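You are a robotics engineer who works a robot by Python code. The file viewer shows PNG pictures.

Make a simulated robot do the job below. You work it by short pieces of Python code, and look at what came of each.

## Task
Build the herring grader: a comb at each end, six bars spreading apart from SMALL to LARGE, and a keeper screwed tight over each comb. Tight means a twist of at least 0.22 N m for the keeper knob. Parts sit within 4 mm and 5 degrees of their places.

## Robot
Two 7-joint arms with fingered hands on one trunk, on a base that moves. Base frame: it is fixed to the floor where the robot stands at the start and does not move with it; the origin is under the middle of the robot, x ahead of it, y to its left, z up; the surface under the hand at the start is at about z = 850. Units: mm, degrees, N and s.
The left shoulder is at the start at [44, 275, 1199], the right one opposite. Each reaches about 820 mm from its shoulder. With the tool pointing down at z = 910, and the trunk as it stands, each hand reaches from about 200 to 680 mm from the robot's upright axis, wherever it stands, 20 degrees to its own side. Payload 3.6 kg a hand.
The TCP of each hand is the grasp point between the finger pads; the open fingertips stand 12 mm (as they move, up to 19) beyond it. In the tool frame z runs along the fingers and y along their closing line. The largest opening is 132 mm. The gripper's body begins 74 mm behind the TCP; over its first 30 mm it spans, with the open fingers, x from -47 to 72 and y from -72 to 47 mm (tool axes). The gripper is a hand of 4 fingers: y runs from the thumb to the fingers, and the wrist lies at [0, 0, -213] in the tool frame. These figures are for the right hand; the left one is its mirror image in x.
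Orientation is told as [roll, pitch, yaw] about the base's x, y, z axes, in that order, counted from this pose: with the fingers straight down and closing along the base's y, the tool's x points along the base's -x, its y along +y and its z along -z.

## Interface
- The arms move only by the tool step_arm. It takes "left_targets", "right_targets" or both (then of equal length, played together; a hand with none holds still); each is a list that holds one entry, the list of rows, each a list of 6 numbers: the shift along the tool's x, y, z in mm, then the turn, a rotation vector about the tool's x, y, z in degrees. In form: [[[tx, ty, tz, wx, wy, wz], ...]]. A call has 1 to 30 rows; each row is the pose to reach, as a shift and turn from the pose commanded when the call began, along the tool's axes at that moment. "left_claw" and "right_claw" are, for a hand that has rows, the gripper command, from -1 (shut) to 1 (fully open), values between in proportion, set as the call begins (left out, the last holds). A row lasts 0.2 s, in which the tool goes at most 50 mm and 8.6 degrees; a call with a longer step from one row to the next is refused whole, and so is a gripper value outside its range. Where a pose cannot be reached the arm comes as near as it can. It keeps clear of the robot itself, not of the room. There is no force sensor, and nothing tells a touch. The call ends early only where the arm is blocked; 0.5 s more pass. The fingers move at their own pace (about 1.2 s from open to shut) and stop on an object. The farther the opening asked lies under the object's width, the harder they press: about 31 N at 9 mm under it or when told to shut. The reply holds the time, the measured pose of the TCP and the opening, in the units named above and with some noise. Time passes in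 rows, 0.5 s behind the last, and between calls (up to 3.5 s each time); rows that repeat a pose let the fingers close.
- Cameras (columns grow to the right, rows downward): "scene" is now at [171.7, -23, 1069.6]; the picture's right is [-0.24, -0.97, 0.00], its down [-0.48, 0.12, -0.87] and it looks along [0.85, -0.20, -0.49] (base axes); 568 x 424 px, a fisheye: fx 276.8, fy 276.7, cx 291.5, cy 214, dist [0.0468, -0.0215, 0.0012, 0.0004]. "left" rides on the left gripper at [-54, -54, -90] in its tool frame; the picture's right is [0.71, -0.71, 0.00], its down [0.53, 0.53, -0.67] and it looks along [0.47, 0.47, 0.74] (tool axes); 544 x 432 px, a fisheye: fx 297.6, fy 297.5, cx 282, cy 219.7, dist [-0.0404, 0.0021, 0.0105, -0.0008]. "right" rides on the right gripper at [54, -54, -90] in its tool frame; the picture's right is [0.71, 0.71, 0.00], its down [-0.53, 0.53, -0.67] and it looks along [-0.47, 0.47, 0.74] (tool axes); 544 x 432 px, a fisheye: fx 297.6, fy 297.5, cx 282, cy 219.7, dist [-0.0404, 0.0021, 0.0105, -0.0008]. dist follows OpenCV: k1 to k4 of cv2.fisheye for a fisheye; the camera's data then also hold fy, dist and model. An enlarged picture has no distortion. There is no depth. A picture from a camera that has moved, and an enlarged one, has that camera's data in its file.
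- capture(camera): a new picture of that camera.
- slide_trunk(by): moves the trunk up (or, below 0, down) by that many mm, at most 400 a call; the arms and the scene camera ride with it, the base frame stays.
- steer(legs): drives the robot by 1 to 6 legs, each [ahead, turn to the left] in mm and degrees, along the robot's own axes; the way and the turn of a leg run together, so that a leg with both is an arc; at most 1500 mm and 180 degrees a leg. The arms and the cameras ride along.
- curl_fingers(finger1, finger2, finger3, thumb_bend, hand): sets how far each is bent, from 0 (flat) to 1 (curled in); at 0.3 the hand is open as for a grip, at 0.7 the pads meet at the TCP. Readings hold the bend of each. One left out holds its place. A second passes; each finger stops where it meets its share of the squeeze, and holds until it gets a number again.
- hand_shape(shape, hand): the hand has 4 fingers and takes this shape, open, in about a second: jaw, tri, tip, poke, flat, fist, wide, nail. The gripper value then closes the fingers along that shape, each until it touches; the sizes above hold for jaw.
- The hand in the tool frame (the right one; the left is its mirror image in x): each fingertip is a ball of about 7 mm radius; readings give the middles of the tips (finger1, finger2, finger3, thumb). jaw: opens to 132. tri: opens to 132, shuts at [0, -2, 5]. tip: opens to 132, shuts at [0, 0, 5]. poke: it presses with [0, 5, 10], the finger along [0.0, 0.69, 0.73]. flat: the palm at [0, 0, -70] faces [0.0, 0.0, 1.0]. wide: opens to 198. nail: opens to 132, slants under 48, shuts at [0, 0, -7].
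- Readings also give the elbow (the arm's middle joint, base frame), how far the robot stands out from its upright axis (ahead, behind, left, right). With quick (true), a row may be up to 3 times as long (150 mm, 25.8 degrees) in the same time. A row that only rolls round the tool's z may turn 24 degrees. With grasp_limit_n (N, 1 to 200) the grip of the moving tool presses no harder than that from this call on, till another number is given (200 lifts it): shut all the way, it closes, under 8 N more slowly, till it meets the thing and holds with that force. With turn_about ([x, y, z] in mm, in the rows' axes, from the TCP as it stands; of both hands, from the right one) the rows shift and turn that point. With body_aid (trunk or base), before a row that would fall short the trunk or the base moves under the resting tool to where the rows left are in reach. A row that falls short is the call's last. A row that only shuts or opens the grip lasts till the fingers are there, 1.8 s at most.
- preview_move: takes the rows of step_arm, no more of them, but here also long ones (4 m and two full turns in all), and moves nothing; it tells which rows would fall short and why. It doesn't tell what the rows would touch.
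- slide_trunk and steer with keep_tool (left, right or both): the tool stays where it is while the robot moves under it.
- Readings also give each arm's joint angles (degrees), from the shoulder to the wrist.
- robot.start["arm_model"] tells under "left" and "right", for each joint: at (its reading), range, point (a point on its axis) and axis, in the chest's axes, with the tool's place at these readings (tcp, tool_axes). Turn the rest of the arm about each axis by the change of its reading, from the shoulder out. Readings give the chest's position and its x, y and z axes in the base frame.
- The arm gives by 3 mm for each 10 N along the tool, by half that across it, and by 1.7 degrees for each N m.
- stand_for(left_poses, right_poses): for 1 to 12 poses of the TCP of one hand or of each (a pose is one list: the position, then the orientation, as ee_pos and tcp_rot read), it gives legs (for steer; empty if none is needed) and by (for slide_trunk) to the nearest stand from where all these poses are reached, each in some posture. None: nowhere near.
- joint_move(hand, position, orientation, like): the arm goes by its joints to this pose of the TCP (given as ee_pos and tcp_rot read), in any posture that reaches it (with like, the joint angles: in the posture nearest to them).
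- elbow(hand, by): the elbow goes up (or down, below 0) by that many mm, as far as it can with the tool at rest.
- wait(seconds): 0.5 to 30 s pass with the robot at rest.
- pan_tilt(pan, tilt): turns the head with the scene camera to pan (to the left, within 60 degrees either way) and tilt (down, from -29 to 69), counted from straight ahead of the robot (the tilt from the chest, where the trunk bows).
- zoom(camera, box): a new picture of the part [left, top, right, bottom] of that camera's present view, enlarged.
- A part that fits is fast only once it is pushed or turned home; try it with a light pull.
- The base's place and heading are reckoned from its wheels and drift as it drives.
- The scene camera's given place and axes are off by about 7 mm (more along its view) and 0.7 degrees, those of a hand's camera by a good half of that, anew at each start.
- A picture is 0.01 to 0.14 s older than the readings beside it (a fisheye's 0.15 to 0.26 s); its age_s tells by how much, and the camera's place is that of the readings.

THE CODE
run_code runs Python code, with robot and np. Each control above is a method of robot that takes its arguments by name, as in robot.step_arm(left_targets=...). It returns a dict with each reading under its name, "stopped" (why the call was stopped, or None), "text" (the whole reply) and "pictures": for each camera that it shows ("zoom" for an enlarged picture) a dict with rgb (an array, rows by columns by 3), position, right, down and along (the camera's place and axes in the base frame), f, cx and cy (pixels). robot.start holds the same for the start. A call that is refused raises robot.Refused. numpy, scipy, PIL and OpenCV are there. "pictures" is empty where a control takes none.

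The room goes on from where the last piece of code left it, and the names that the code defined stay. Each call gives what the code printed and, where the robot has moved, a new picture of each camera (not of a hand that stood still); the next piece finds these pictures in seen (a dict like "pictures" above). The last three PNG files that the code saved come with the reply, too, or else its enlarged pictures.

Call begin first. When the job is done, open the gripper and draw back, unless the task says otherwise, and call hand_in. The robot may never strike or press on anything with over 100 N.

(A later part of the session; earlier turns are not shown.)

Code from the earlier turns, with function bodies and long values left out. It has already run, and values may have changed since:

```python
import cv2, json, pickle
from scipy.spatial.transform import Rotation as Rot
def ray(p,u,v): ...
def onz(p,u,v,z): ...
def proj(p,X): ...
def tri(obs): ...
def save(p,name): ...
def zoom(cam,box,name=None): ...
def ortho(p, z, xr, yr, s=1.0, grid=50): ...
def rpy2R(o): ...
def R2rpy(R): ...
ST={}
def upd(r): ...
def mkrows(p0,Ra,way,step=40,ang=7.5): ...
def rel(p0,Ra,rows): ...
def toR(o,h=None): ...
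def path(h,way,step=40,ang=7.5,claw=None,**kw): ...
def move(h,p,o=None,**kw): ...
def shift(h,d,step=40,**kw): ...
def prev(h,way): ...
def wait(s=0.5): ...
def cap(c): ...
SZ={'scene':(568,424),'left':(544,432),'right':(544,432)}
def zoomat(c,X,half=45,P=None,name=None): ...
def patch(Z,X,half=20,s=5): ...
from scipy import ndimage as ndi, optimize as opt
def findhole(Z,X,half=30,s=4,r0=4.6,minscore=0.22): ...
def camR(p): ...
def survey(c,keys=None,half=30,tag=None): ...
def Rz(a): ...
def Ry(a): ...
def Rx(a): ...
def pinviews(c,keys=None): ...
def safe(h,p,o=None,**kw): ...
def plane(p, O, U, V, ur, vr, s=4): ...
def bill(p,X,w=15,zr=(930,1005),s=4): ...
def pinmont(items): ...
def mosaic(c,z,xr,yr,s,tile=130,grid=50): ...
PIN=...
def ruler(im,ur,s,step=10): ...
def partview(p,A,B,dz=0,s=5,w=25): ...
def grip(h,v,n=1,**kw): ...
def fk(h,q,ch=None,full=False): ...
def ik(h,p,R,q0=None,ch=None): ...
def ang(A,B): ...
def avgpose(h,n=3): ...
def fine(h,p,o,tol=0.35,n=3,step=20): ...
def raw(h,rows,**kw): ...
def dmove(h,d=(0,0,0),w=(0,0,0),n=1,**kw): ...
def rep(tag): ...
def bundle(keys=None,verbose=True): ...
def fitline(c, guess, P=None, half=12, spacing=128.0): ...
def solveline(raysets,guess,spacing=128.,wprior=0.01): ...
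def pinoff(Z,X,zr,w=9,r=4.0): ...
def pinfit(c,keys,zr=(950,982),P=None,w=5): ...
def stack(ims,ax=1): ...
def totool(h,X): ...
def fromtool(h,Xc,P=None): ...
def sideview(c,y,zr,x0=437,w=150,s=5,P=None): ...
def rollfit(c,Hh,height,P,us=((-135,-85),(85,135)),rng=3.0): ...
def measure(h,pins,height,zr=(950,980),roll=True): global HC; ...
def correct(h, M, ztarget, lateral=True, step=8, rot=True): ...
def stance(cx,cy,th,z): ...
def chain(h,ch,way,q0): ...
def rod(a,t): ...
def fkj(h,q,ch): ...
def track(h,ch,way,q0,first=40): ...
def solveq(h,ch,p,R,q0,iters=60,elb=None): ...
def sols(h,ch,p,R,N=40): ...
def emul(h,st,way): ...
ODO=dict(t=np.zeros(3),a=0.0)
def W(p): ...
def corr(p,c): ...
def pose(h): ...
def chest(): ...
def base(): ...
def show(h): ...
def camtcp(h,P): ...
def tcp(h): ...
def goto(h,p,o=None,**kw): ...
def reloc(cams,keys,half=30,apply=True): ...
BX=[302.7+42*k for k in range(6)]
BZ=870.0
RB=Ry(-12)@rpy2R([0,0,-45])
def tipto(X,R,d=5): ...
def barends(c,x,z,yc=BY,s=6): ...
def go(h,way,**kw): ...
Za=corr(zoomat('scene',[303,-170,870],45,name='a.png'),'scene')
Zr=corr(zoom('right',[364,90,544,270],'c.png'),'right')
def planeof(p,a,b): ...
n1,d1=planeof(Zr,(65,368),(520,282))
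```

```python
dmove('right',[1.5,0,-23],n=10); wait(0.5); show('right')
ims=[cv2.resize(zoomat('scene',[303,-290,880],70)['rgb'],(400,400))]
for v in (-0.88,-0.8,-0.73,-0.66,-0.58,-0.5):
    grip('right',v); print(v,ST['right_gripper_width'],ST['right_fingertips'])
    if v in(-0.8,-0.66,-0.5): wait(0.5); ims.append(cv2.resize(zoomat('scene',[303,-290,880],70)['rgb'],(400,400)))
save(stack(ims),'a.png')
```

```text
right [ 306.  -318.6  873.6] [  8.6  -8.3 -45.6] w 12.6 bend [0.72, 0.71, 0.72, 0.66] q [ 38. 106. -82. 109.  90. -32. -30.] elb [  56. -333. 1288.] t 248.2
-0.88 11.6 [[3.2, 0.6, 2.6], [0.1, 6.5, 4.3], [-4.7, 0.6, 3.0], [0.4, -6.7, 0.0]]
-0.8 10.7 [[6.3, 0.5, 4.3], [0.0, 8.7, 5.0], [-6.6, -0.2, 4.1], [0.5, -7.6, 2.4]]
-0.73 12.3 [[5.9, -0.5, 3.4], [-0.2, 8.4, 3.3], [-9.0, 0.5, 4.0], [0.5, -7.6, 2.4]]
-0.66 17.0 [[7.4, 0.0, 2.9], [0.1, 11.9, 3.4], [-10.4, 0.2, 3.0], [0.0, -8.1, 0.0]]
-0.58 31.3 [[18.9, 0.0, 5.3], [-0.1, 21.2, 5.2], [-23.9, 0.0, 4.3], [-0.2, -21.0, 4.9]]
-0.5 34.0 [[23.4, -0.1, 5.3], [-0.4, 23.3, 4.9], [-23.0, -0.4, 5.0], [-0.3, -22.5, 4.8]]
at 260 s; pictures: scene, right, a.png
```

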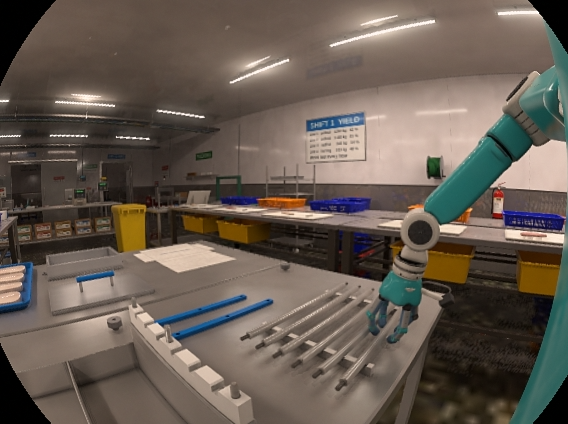

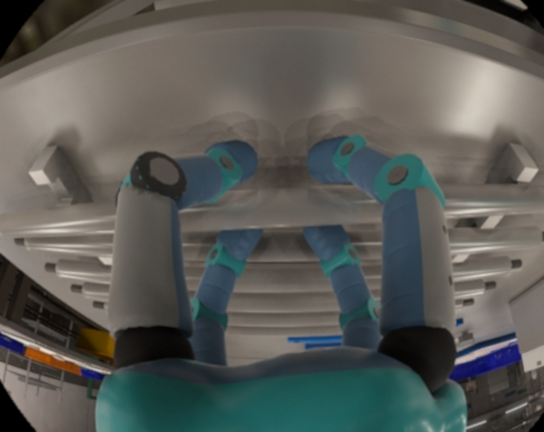

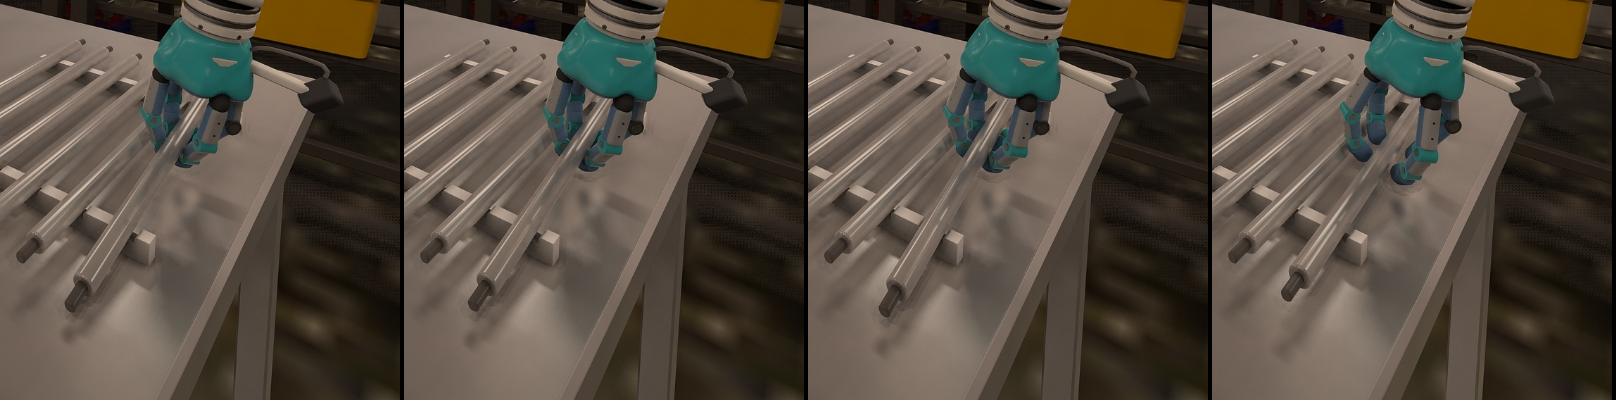

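```python
grip('right',-0.35); dmove('right',[0,0,90],n=9); wait(0.6); show('right')
P=corr(cap('right'),'right')
save(stack([barends('right',BX[0],BZ),mosaic('right',870,(270,400),(-540,-100),3,tile=150)],0),'a.png')
```

```text
right [ 304.6 -319.9  963. ] [  8.6  -8.3 -45.6] w 43.8 bend [0.57, 0.57, 0.57, 0.56] q [ 50. 118. -81. 114. 101. -43. -38.] elb [  18. -319. 1331.] t 263.7
at 264 s; pictures: scene, right, a.png
```

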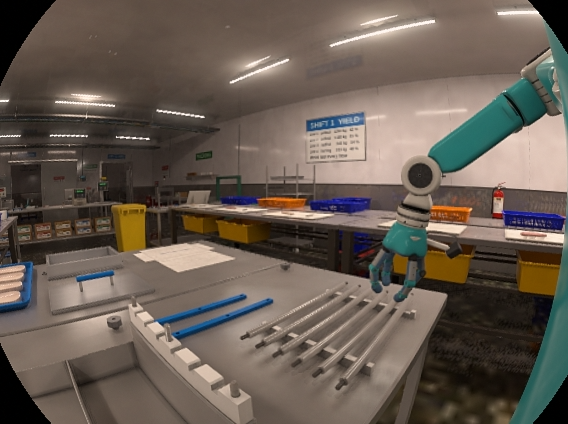

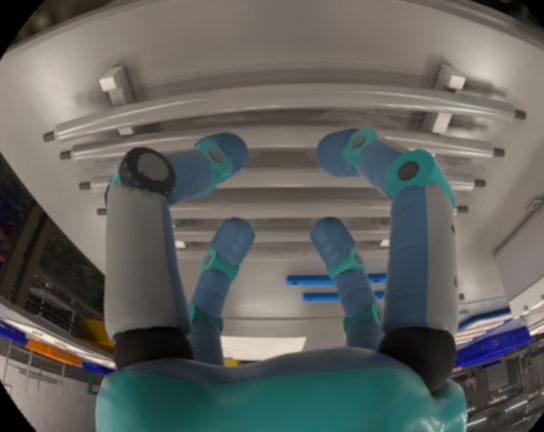

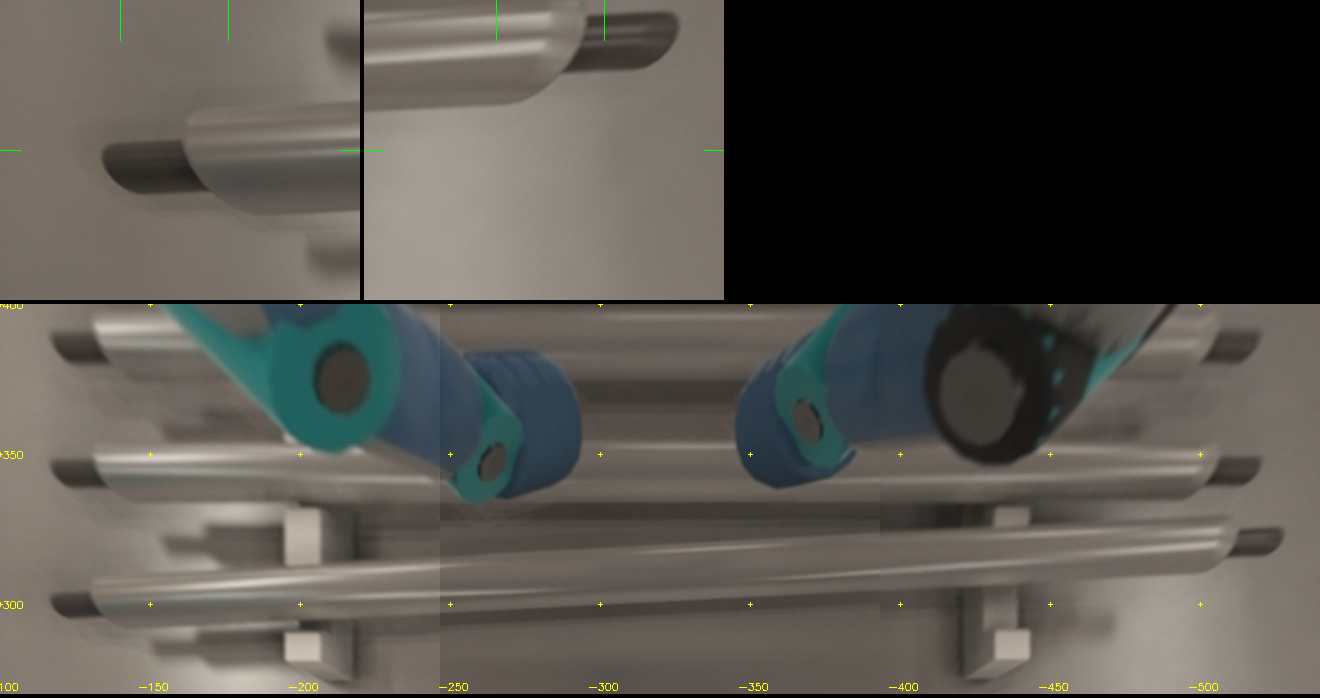

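```python
Rg=Rx(-1.4)@Rz(2.3)@RB
tgt=tipto([308.3,-318.3,873.3],Rg)
goto('right',tgt+[0,0,30],Rg,step=15,claw=-0.42); wait(0.5)
goto('right',tgt,Rg,step=6); wait(0.6); show('right'); print(tgt,tcp('right')[0])
ims=[cap('right')['rgb']]
grip('right',-0.72,grasp_limit_n=10); wait(1.0); show('right'); print(ST['right_fingertips'])
ims.append(cap('right')['rgb']); ims.append(zoomat('scene',[303,-318,880],45)['rgb'])
save(stack(ims),'a.png')
```

```text
right [ 306.  -317.7  877.4] [  7.5  -9.2 -43.4] w 38.4 bend [0.59, 0.58, 0.58, 0.58] q [ 43. 107. -85. 110.  88. -33. -30.] elb [  55. -330. 1293.] t 267.7
[ 307.26 -318.22  878.19] [ 306.11 -317.78  878.2 ]
right [ 306.1 -317.8  876.4] [  7.5  -9.2 -43.4] w 24.7 bend [0.64, 0.64, 0.64, 0.63] q [ 43. 107. -85. 110.  88. -33. -30.] elb [  58. -331. 1293.] t 270.0
[[17.0, -0.4, 4.3], [-0.3, 17.1, 4.1], [-16.8, -0.3, 4.3], [0.3, -16.5, 4.4]]
at 270 s; pictures: scene, right, a.png
```

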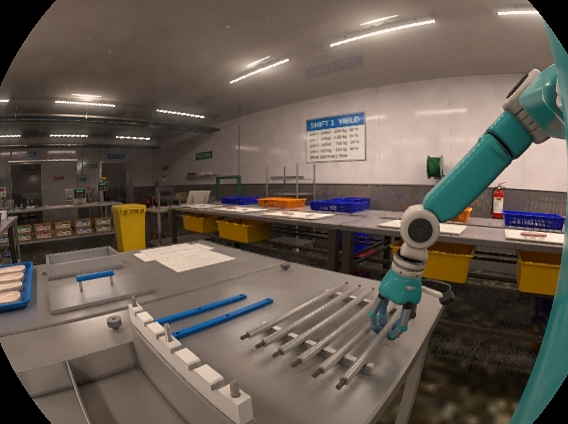

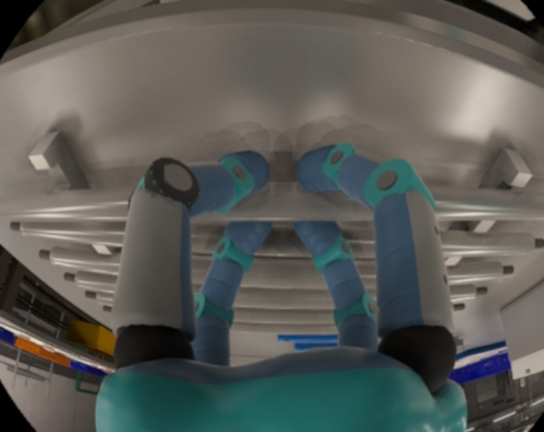

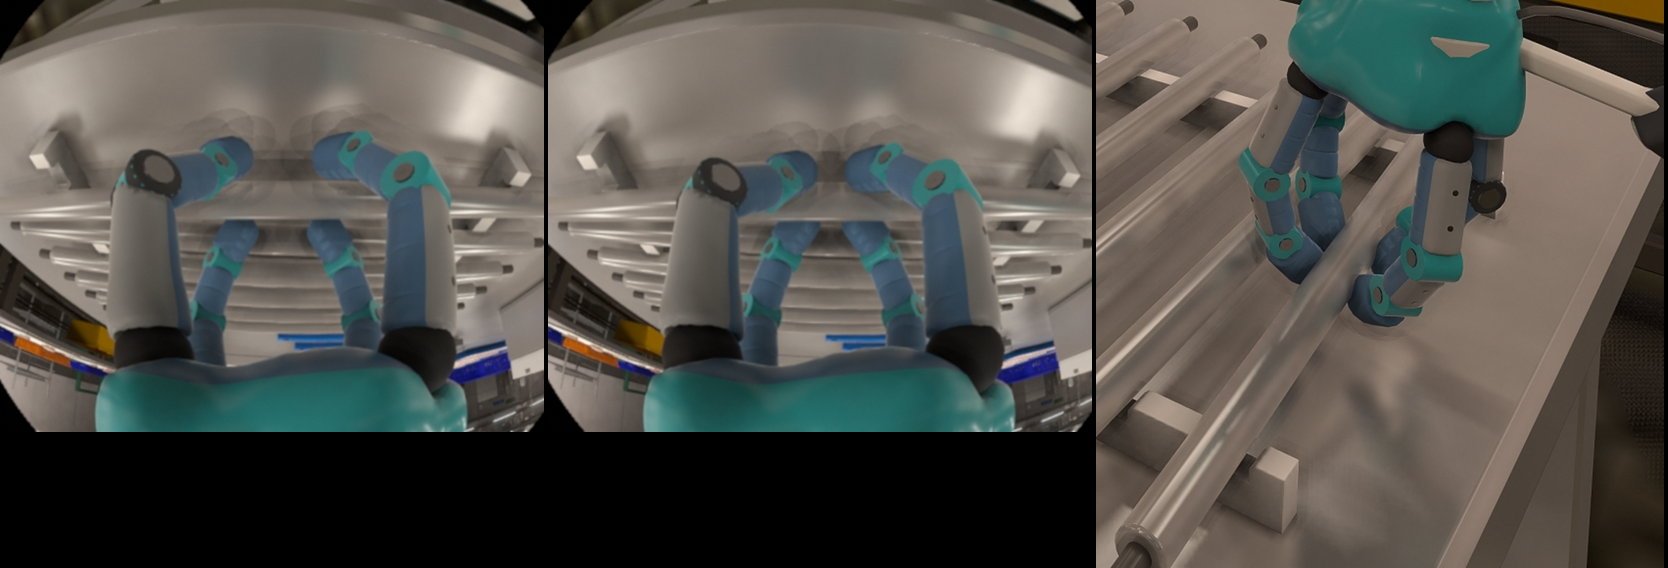

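```python
dmove('right',[0,0,20],n=8); wait(1.0); show('right'); print(ST['right_fingertips'])
ims=[cap('right')['rgb']]; wait(3); ims.append(cap('right')['rgb']); print(ST['right_fingertips'])
ims.append(zoomat('scene',[303,-290,890],80)['rgb'])
save(stack(ims),'a.png')
```

```text
right [ 307.5 -318.   897. ] [  7.5  -9.2 -43.4] w 24.4 bend [0.64, 0.64, 0.64, 0.63] q [ 44. 110. -84. 112.  90. -35. -32.] elb [  47. -325. 1304.] t 273.1
[[17.0, -0.4, 4.3], [0.3, 17.2, 4.1], [-16.8, -0.3, 4.3], [0.3, -16.5, 4.4]]
[[17.0, -0.4, 4.3], [0.3, 17.2, 4.1], [-16.9, 0.0, 4.5], [0.3, -16.5, 4.4]]
at 276 s; pictures: scene, right, a.png
```

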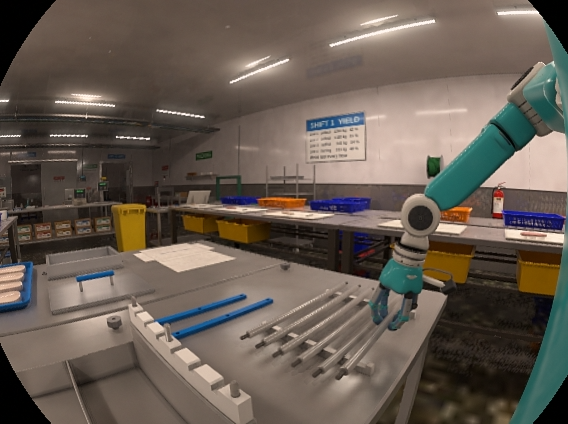

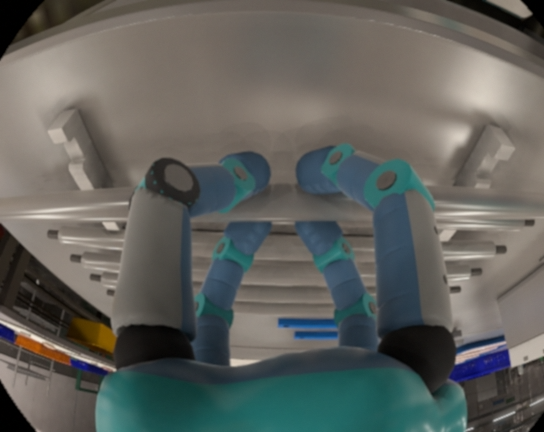

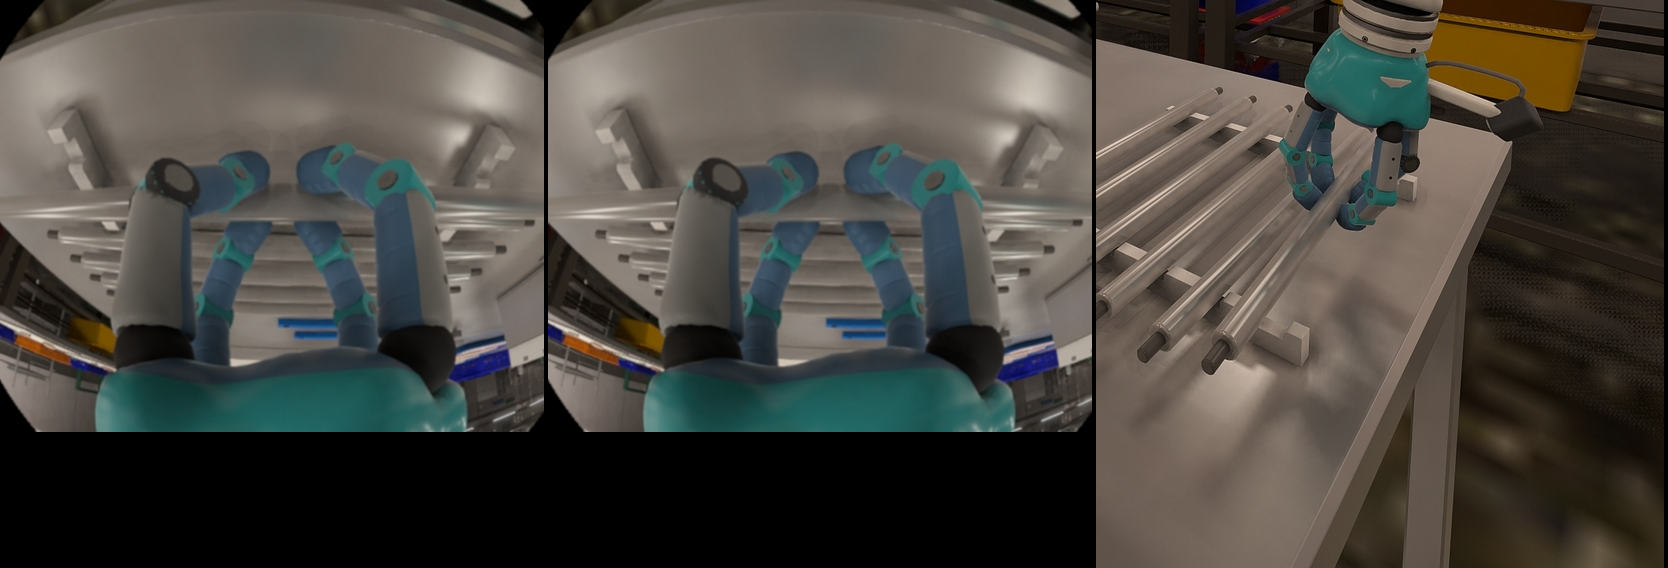

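```python
def smove(h,p,o=None,v=22,a=3.5,check=True,**kw):
    p0,Ra=pose(h); R1=toR(o,h); p=np.array(p,float); rv=Rot.from_matrix(Ra.T@R1).as_rotvec()
    n=int(max(3,np.ceil(np.linalg.norm(p-p0)/v),np.ceil(np.degrees(np.linalg.norm(rv))/a))); n=min(n,30)
    s=(1-np.cos(np.pi*np.arange(1,n+1)/n))/2
    rows=rel(p0,Ra,[(p0+(p-p0)*t,Ra@Rot.from_rotvec(rv*t).as_matrix()) for t in s])
    if check:
        t=robot.preview_move(**{h+'_targets':[rows]})['text']
        if 'every row is in reach' not in t: raise RuntimeError(t)
    r=raw(h,rows,**kw)
    if r.get('stopped'): raise RuntimeError(r['text'][:300])
    return r
FX=437.0; YL=52.5; YS=432.5
def slot(k):  # k=0 farthest ... 5 nearest
    m=2.5-k; return np.array([FX+42*m,YL,966.]),np.array([FX+30*m,YS,966.])
def barR(k):
    a,b=slot(k); return Rz(ang(a,b)-90)@RB
a,b=slot(0); mid=(a+b)/2
robot.pan_tilt(pan=0,tilt=25)
smove('right',[340,-318,1035],RB,v=16)
smove('right',[500,-100,1035],barR(0))
smove('right',tipto(mid+[0,0,64],barR(0)),barR(0))
smove('right',tipto(mid+[0,0,35],barR(0)),barR(0),v=8); wait(0.7); show('right'); print(ST['right_fingertips'])
```

```text
right [ 526.2  242.7 1006.9] [  8.2  -8.1 -41.4] w 24.8 bend [0.65, 0.64, 0.64, 0.63] q [ 88.  22. -74.  73.  78. -84.  20.] elb [ 350.  -20. 1225.] t 289.8
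[[17.3, 0.4, 4.1], [0.3, 17.2, 4.1], [-17.0, -0.5, 4.6], [0.5, -16.4, 3.5]]
at 290 s; pictures: scene, right
```

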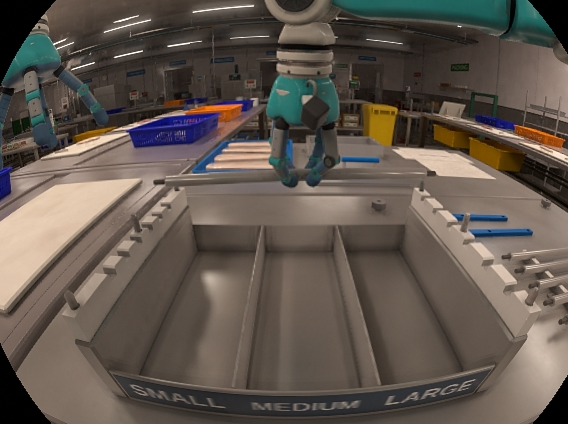

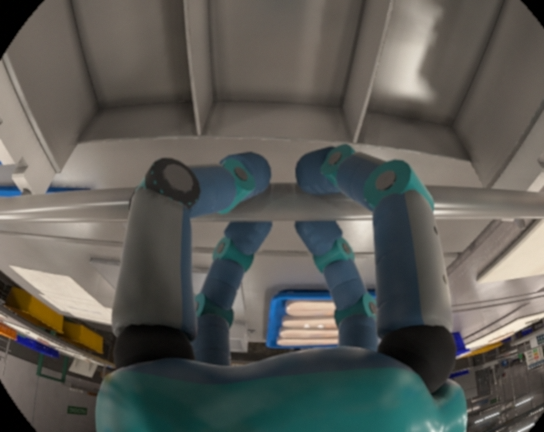

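```python
def drawpts(im,Z,X,col,r=2):
    for q in proj(Z,X): cv2.circle(im,(int(round(q[0]*8)),int(round(q[1]*8))),r*8,col,-1,cv2.LINE_AA,3)
def drawline(im,Z,X,col):
    q=np.round(proj(Z,X)*8).astype(np.int32); cv2.polylines(im,[q],False,col,1,cv2.LINE_AA,3)
def endviews(k,E):
    out={};ims=[]
    for c in('scene','left'):
        P=corr(cap(c),c)
        for j,S in enumerate(slot(k)):
            Z=corr(zoomat(c,(S+E[j])/2,45,P),c); im=np.clip(Z['rgb']*1.3,0,255).astype(np.uint8)
            for dy in(-8,8): drawline(im,Z,[S+[dx,dy,dz] for dx,dz in[(-12,5),(-7,5),(-5,3),(-5,-4),(5,-4),(5,3),(7,5),(12,5)]],(0,255,0))
            drawpts(im,Z,[PIN[n] for n in(('R1','R2','R3'),('L1','L2','L3'))[j]],(0,255,255))
            u=(E[1]-E[0])/np.linalg.norm(E[1]-E[0]); C=(E[0]+E[1])/2; sg=(-1,1)[j]
            drawpts(im,Z,[C+u*sg*180,C+u*sg*198],(255,0,0)); out[c,j]=Z; ims.append(im[:544,:544])
    return out,stack([stack(ims[:2][::-1]),stack(ims[2:][::-1])],0)
def predends():
    p,R=tcp('right'); C=p+R[:,2]*4.5; u=(R[:,0]+R[:,1])/2**.5; u*=np.sign(u[1]); return [C-u*190,C+u*190]
E=predends(); print(E); ZZ,im=endviews(0,E); save(im,'a.png')
```

```text
[array([ 541.62,   53.16, 1003.12]), array([ 513.75,  432.14, 1003.2 ])]
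at 290 s; pictures: a.png
```

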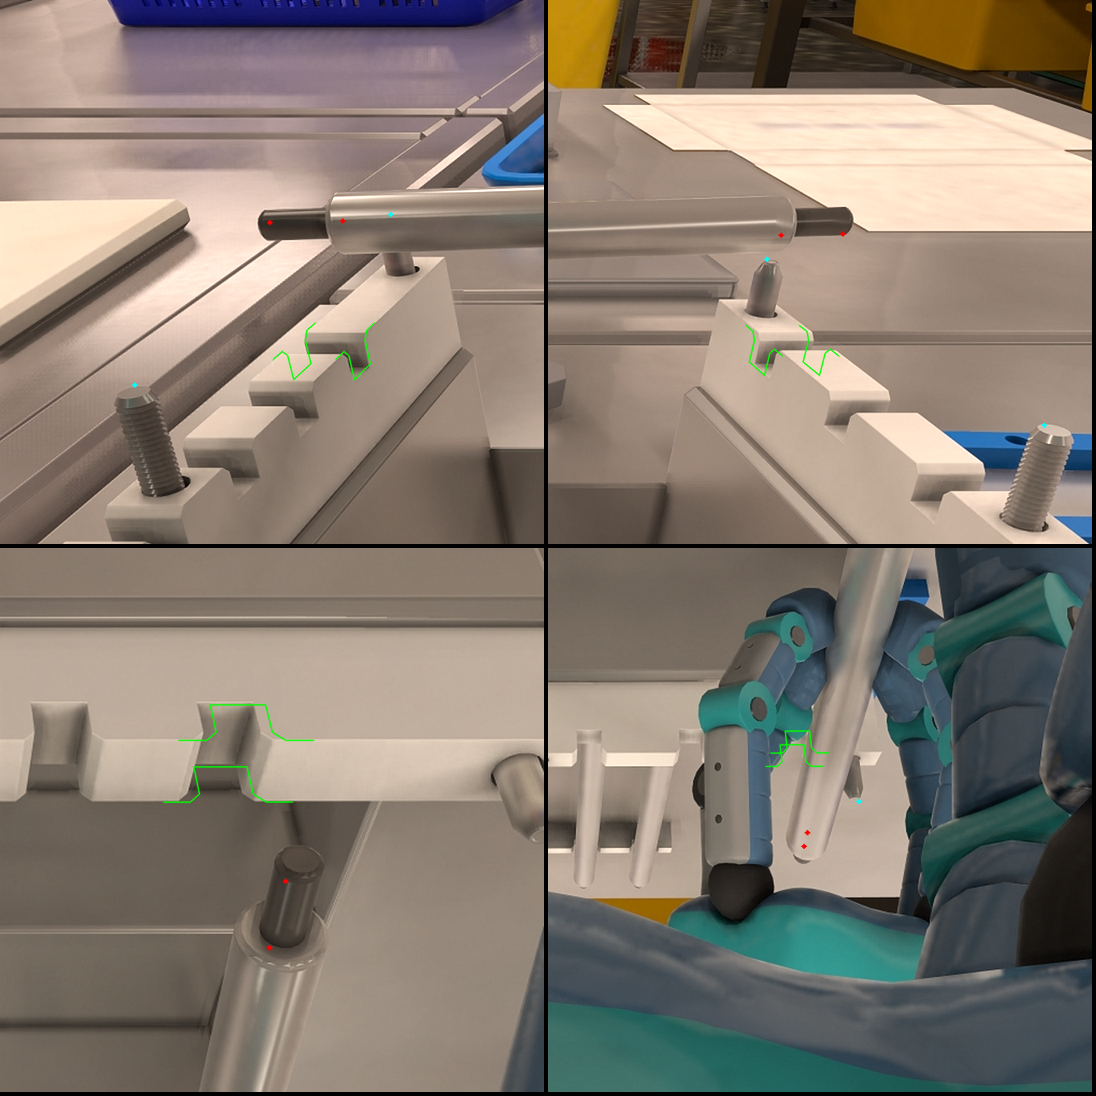

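```python
PIN=dict(R1=np.array([309,52.5,987.3]),R2=np.array([437,52.5,993.3]),R3=np.array([565,52.5,987.3]),L1=np.array([309,432.5,987.3]),L2=np.array([437,432.5,993.3]),L3=np.array([565,432.5,987.3]))
def facing(Z,X,half=12,s=10):
    d=np.array(X)-Z['position']; d/=np.linalg.norm(d); U=np.cross(d,[0,0,1]); U/=np.linalg.norm(U); V=np.cross(U,d)
    return np.clip(plane(Z,X,U,V,(-half,half),(-half,half),s)*1.3,0,255).astype(np.uint8),U,V
def pintiles(c,keys=None):
    P=corr(cap(c),c); out={};ims=[]
    for k in keys or PIN:
        Z=corr(zoomat(c,PIN[k],45,P),c); im,U,V=facing(Z,PIN[k]); cv2.drawMarker(im,(120,120),(0,255,0),cv2.MARKER_CROSS,9,1); cv2.putText(im,k,(2,12),0,0.45,(255,255,0),1); ims.append(im); out[k]=(U,V)
    return out,np.hstack(ims),P
T1,i1,Ps=pintiles('scene'); T2,i2,Pl=pintiles('left'); save(np.vstack([i1,i2]),'a.png')
```

```text
at 290 s; pictures: a.png
```

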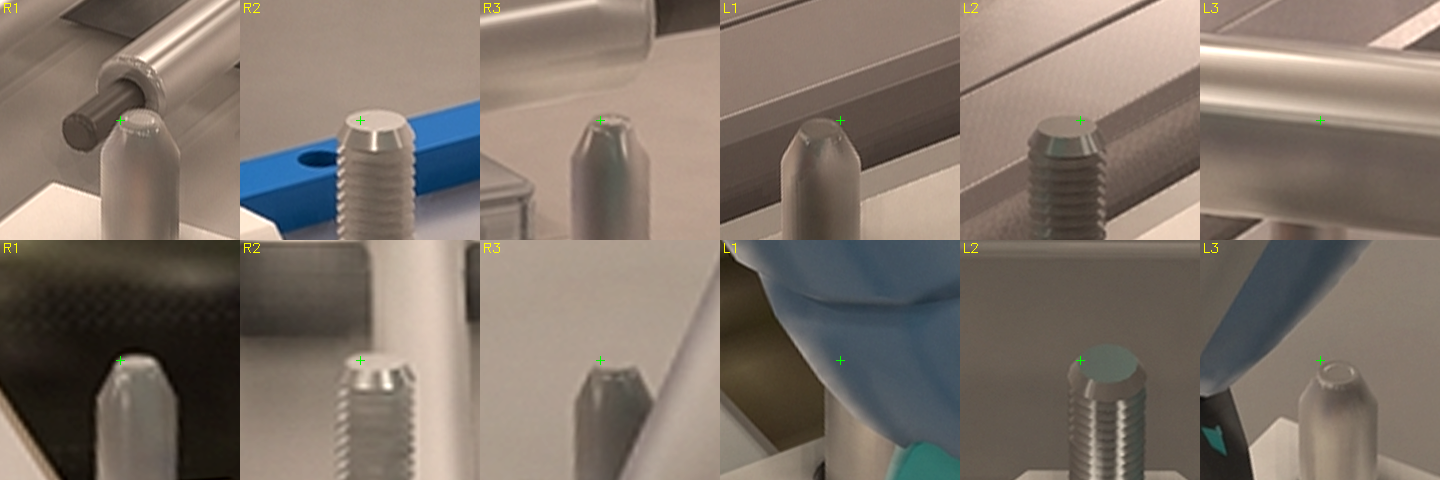

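```python
def solveoff(T,pk):
    A=[];b=[]
    for k,(a,c) in pk.items(): A+= [T[k][0],T[k][1]]; b+=[a,c]
    s=np.linalg.lstsq(np.array(A),np.array(b),rcond=None)[0]; return s,np.abs(np.array(A)@s-b).max()
s1=solveoff(T1,dict(R1=(2,-.2),R2=(1.6,-.1),R3=(1,-.1),L1=(-1.9,-1.1),L2=(-1.3,-.8))); s2=solveoff(T2,dict(R1=(1.7,0),R2=(1.6,-.2),R3=(1.4,-.7),L2=(2.7,-.4),L3=(1.7,-1.2)))
print(s1,s2)
ODO['t'][:2]-=(s1[0][:2]+s2[0][:2])/2
def linemeas(c,C,u,u0,u1,r,P,w=9,dark=False):
    X=C+u*(u0+u1)/2; hf=int(np.clip((abs(u1-u0)/2+r+w)*P['f']/np.linalg.norm(X-P['position'])*1.2,45,150))
    Z=corr(zoomat(c,X,hf,P),c); d=X-Z['position']; n=np.cross(u,d); n/=np.linalg.norm(n); n*=np.sign(n[2]) if abs(n[2])>0.3 else np.sign(n[0])
    L=abs(u1-u0)/2; im=plane(Z,X,n,u,(-w-r,w+r),(-L,L),8); g=cv2.GaussianBlur(im.astype(np.float32),(0,0),1.5)
    dist=np.linalg.norm(np.cross(d,u)); ra=r/np.sqrt(1-(r/dist)**2); N=int(round(2*ra*8))
    gx=np.gradient(g,axis=1)
    if dark:
        gm=gx.mean(2).mean(0); sc=np.maximum(-gm[:-N],0)*np.maximum(gm[N:],0); lum=np.convolve(g.mean((0,2)),np.ones(N)/N,'valid')[:len(sc)]; sc=np.sqrt(sc)/lum**2
    else:
        pr=np.sqrt(np.linalg.norm(gx,axis=2)).mean(0); pr=ndi.maximum_filter1d(pr,3); sc=pr[:-N]*pr[N:]
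    i=sc.argmax(); off=(i+N/2+0.5)/8-(w+r)
    big=np.clip(plane(Z,X,n,u,(-w-r,w+r),(-14,14),8)*1.3,0,255).astype(np.uint8)
    for cc in(i,i+N): cv2.line(big,(int(cc),100),(int(cc),124),(0,255,0),1)
    return dict(X=X,n=n,off=off,s=(u0+u1)/2,im=big,Z=Z)
def axial(c,C,u,sg,P):
    X=C+u*sg*195; Z=corr(zoomat(c,X,45,P),c); d=X-Z['position']; n=np.cross(u,d); n/=np.linalg.norm(n)
    im=plane(Z,X,u*sg,n,(-12,16),(-8,8),8); g=cv2.GaussianBlur(im.astype(np.float32).mean(2),(0,0),1.2)
    pr=np.gradient(g[56:72].mean(0)); i=pr[40:].argmax()+40; e=(i+0.5)/8-12+195
    tn=abs(d@u)/np.linalg.norm(np.cross(d,u)); e-=3.6*tn
    im=np.clip(im*1.3,0,255).astype(np.uint8); cv2.line(im,(int(i),50),(int(i),78),(0,255,0),1)
    return sg*e,im
def barmeas(E=None,verbose=True,use_left_far=False):
    E=E or predends(); C=(E[0]+E[1])/2; u=(E[1]-E[0])/380; P={c:corr(cap(c),c) for c in SZ}
    ms=[linemeas('scene',C,u,-194,-186,4,P['scene'],dark=True),linemeas('scene',C,u,186,194,4,P['scene'],dark=True),linemeas('left',C,u,187,193,4,P['left'],dark=True),
        linemeas('right',C,u,-125,-85,8,P['right'],w=6),linemeas('right',C,u,85,125,8,P['right'],w=6)]
    wts=[1,1,1,1,1]
    A=[];b=[]
    for m,wt in zip(ms,wts):
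        t=(m['s']+190)/380; A.append(wt*np.array([(1-t)*m['n'][0],(1-t)*m['n'][2],t*m['n'][0],t*m['n'][2]])); b.append(wt*m['off'])
    A=np.array(A); b=np.array(b)
    # the right camera gives the direction exactly, its offset only loosely
    A2=np.vstack([A[:3],(A[3]-A[4])*4,(A[3]+A[4])*0.3,[0.25,0,0.25,0]]); b2=np.r_[b[:3],(b[3]-b[4])*4,(b[3]+b[4])*0.3,0]
    s=np.linalg.lstsq(A2,b2,rcond=None)[0]
    E2=[E[0]+[s[0],0,s[1]],E[1]+[s[2],0,s[3]]]; C=(E2[0]+E2[1])/2; u=(E2[1]-E2[0])/np.linalg.norm(E2[1]-E2[0])
    (e0,i0),(e1,i1)=axial('scene',C,u,-1,P['scene']),axial('scene',C,u,1,P['scene']); C=C+u*(e0+e1)/2; E2=[C-u*190,C+u*190]
    if verbose: print('offs',b,'sol',s,'res',A2@s-b2,'ends',round(e0,1),round(e1,1))
    return E2,stack([m['im'] for m in ms]+[stack([i0,i1],0)])
E,im=barmeas(); print(E[0]-slot(0)[0],E[1]-slot(0)[1])
ZZ,im2=endviews(0,E); save(stack([im,im2],0),'a.png')
```

```text
(array([-2.33, -0.19,  0.2 ]), np.float64(0.5125012807284367)) (array([-1.94,  0.26, -0.3 ]), np.float64(0.761814815542371))
offs [ 3.44 -0.69  1.81  2.56  1.81] sol [-2.04  4.35  2.53 -1.38] res [ 0.06  0.17  0.08  0.04 -0.54  0.12] ends -196.2 200.7
[-0.41  2.74 41.44] [ 6.27  1.98 35.79]
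at 290 s; pictures: a.png
```

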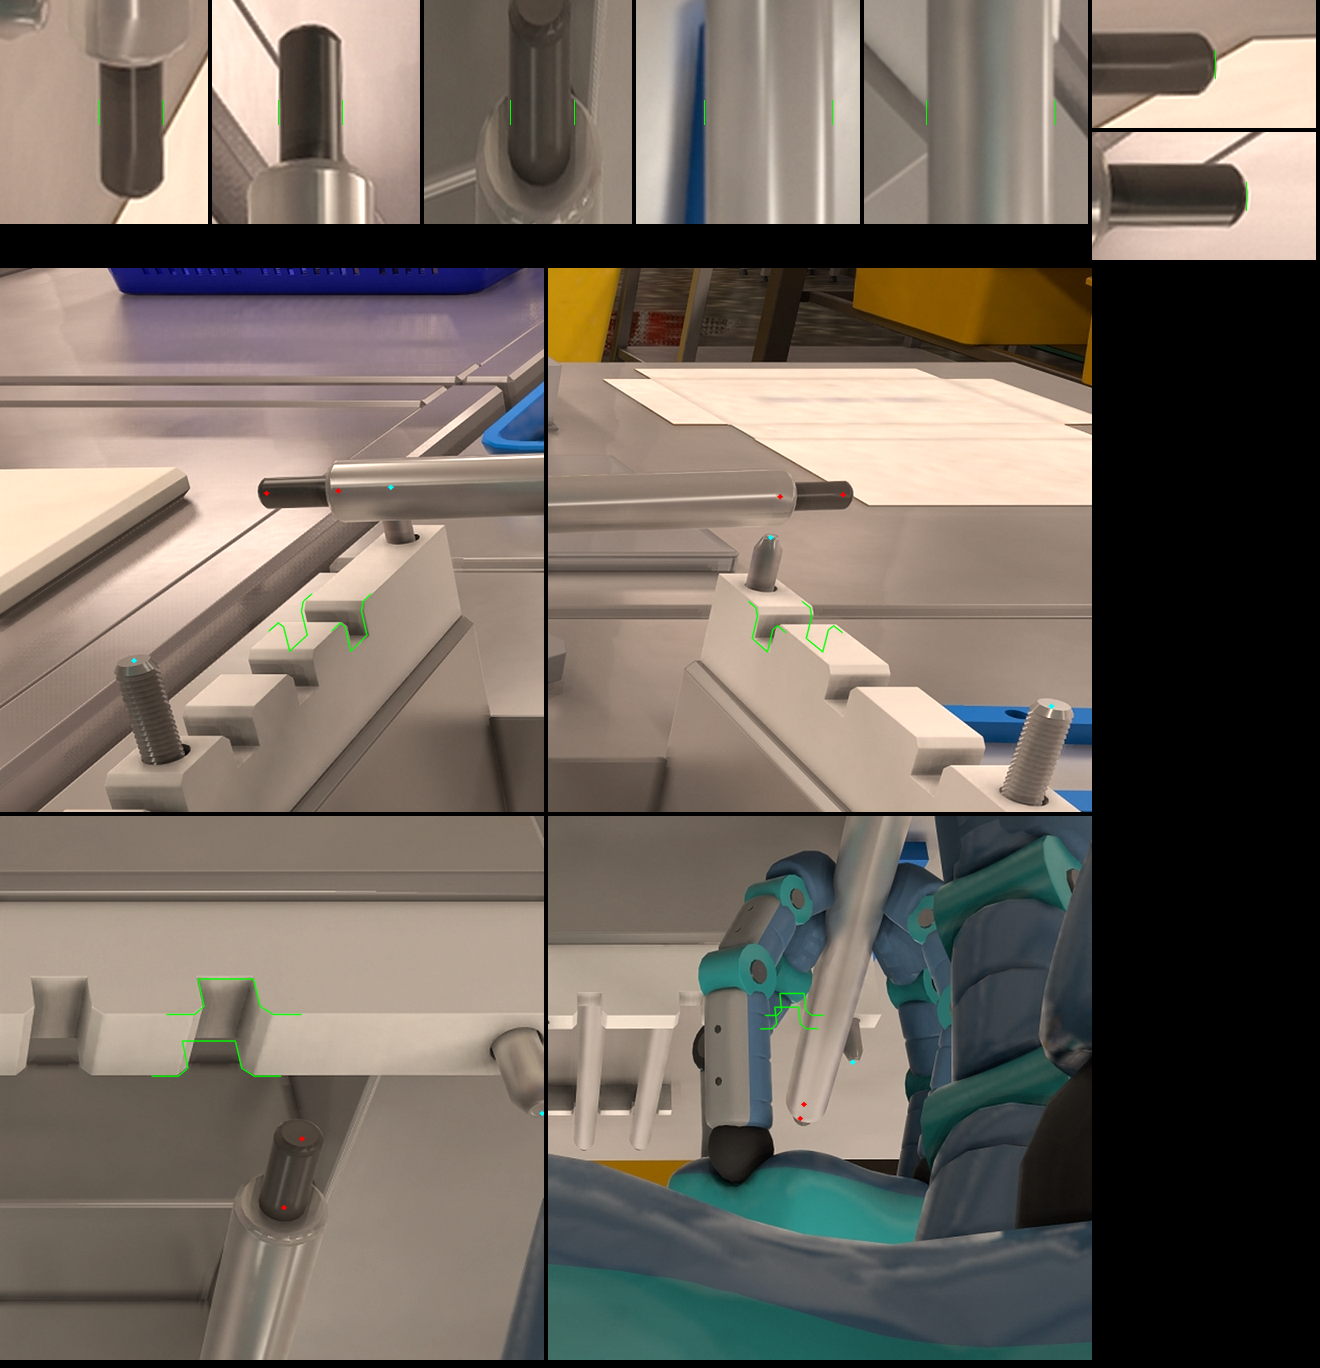

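```python
def barcorrect(k,E,dz,v=5):
    a,b=slot(k); u=(E[1]-E[0]); u/=np.linalg.norm(u); ut=(b-a)/np.linalg.norm(b-a)
    ax=np.cross(u,ut); dR=Rot.from_rotvec(ax/np.linalg.norm(ax)*np.arcsin(np.linalg.norm(ax)))
    p,R=tcp('right'); C=(E[0]+E[1])/2; newp=(a+b)/2+[0,0,dz]+dR.apply(p-C); d=newp-p
    print('move',d,'turn',dR.as_rotvec(degrees=True))
    smove('right',pose('right')[0]+d,dR.as_matrix()@R,v=v,check=False); wait(0.6)
    return [a+[0,0,dz],b+[0,0,dz]]
E=barcorrect(0,E,14); E,im=barmeas(E); print(E[0]-slot(0)[0],E[1]-slot(0)[1])
ZZ,im2=endviews(0,E); save(stack([im,im2],0),'a.png')
```

```text
move [ -2.89  -2.42 -24.65] turn [0.85 0.07 1.  ]
offs [-0.81  0.31  2.31  0.06  0.19] sol [ 1.33 -0.82  2.14 -1.01] res [ 0.54 -0.46 -0.55 -0.32  0.17  0.87] ends -199.2 200.1
[ 1.25  1.05 13.18] [ 2.15 -0.07 12.99]
at 292 s; pictures: scene, right, a.png
```

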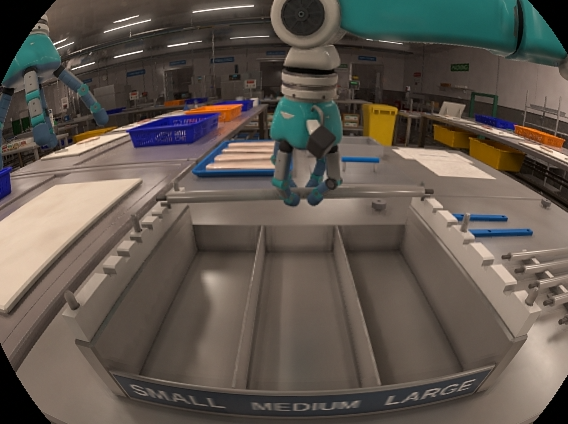

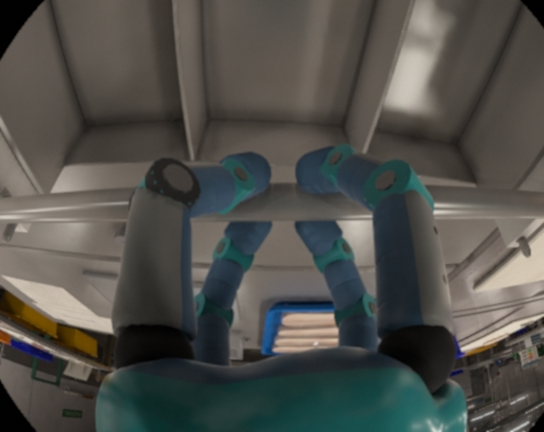

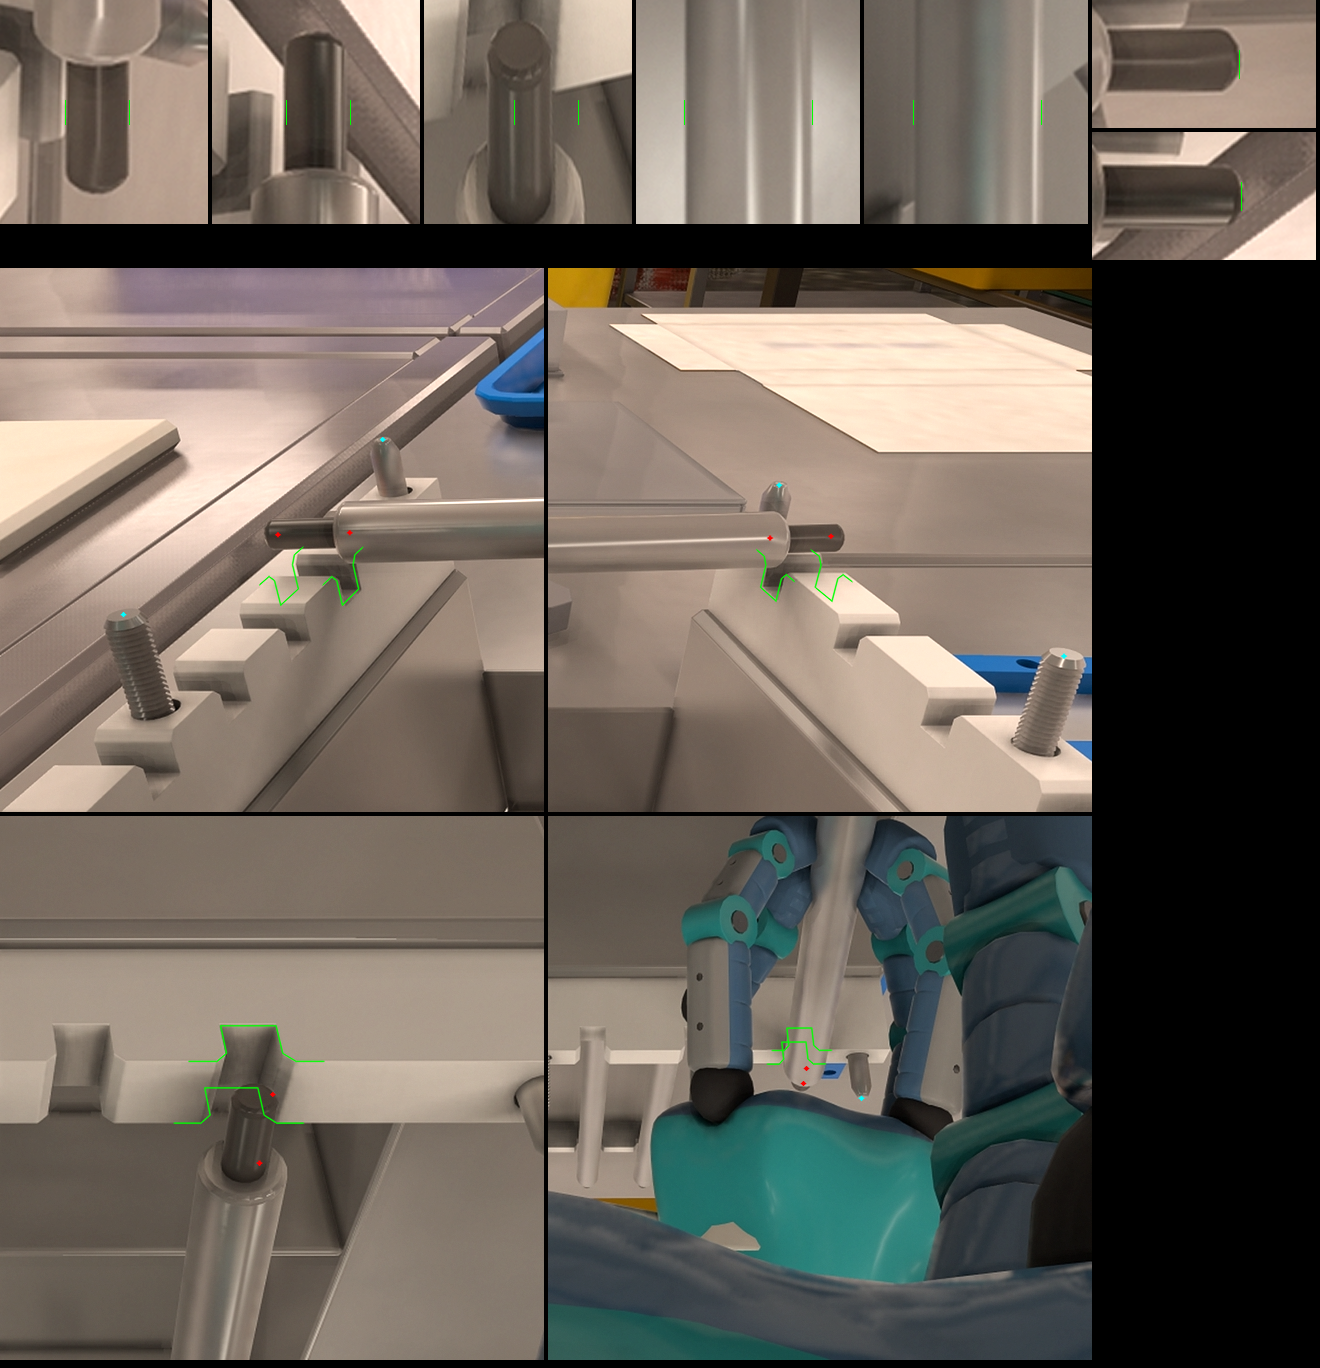

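```python
def barmeas(E=None,verbose=True):
    E=E or predends(); C=(E[0]+E[1])/2; u=(E[1]-E[0])/380; P={c:corr(cap(c),c) for c in SZ}
    ms=[linemeas('scene',C,u,-194,-186,4,P['scene'],dark=True),linemeas('scene',C,u,186,194,4,P['scene'],dark=True),linemeas('left',C,u,105,165,8,P['left'],w=7),
        linemeas('right',C,u,-125,-85,8,P['right'],w=6),linemeas('right',C,u,85,125,8,P['right'],w=6)]
    A=[];b=[]
    for m in ms:
        t=(m['s']+190)/380; A.append(np.array([(1-t)*m['n'][0],(1-t)*m['n'][2],t*m['n'][0],t*m['n'][2]])); b.append(m['off'])
    A=np.array(A); b=np.array(b)
    A2=np.vstack([A[:3],(A[3]-A[4])*4,(A[3]+A[4])*0.3,[0.25,0,0.25,0]]); b2=np.r_[b[:3],(b[3]-b[4])*4,(b[3]+b[4])*0.3,0]
    s=np.linalg.lstsq(A2,b2,rcond=None)[0]
    E2=[E[0]+[s[0],0,s[1]],E[1]+[s[2],0,s[3]]]; C=(E2[0]+E2[1])/2; u=(E2[1]-E2[0])/np.linalg.norm(E2[1]-E2[0])
    (e0,i0),(e1,i1)=axial('scene',C,u,-1,P['scene']),axial('scene',C,u,1,P['scene']); C=C+u*(e0+e1)/2; E2=[C-u*190,C+u*190]
    if verbose: print('offs',b,'sol',s,'res',A2@s-b2,'ends',round(e0,1),round(e1,1))
    return E2,stack([m['im'] for m in ms]+[stack([i0,i1],0)])
a,b=slot(0); E,im=barmeas([a+[0,0,13],b+[0,0,13]]); print(E[0]-a,E[1]-b)
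err=(E[0]-a+E[1]-b)/2
if np.abs(err[:2]).max()<2:
    dmove('right',[-err[0],-err[1],-err[2]+0.8],n=7); wait(0.5); show('right')
    ZZ,im2=endviews(0,[a,b]); save(stack([im,im2],0),'a.png')
```

```text
offs [ 0.19  8.19 -0.69  0.81  0.81] sol [ 9.84 -3.46 -6.57 10.53] res [ 0.27 -0.87 -0.91 -0.37  1.77  0.82] ends -206.1 194.7
[10.35 -4.11  9.39] [-5.7  -7.16 23.27]
at 292 s; pictures: 853_zoom.png, 854_zoom.png, 855_zoom.png
```

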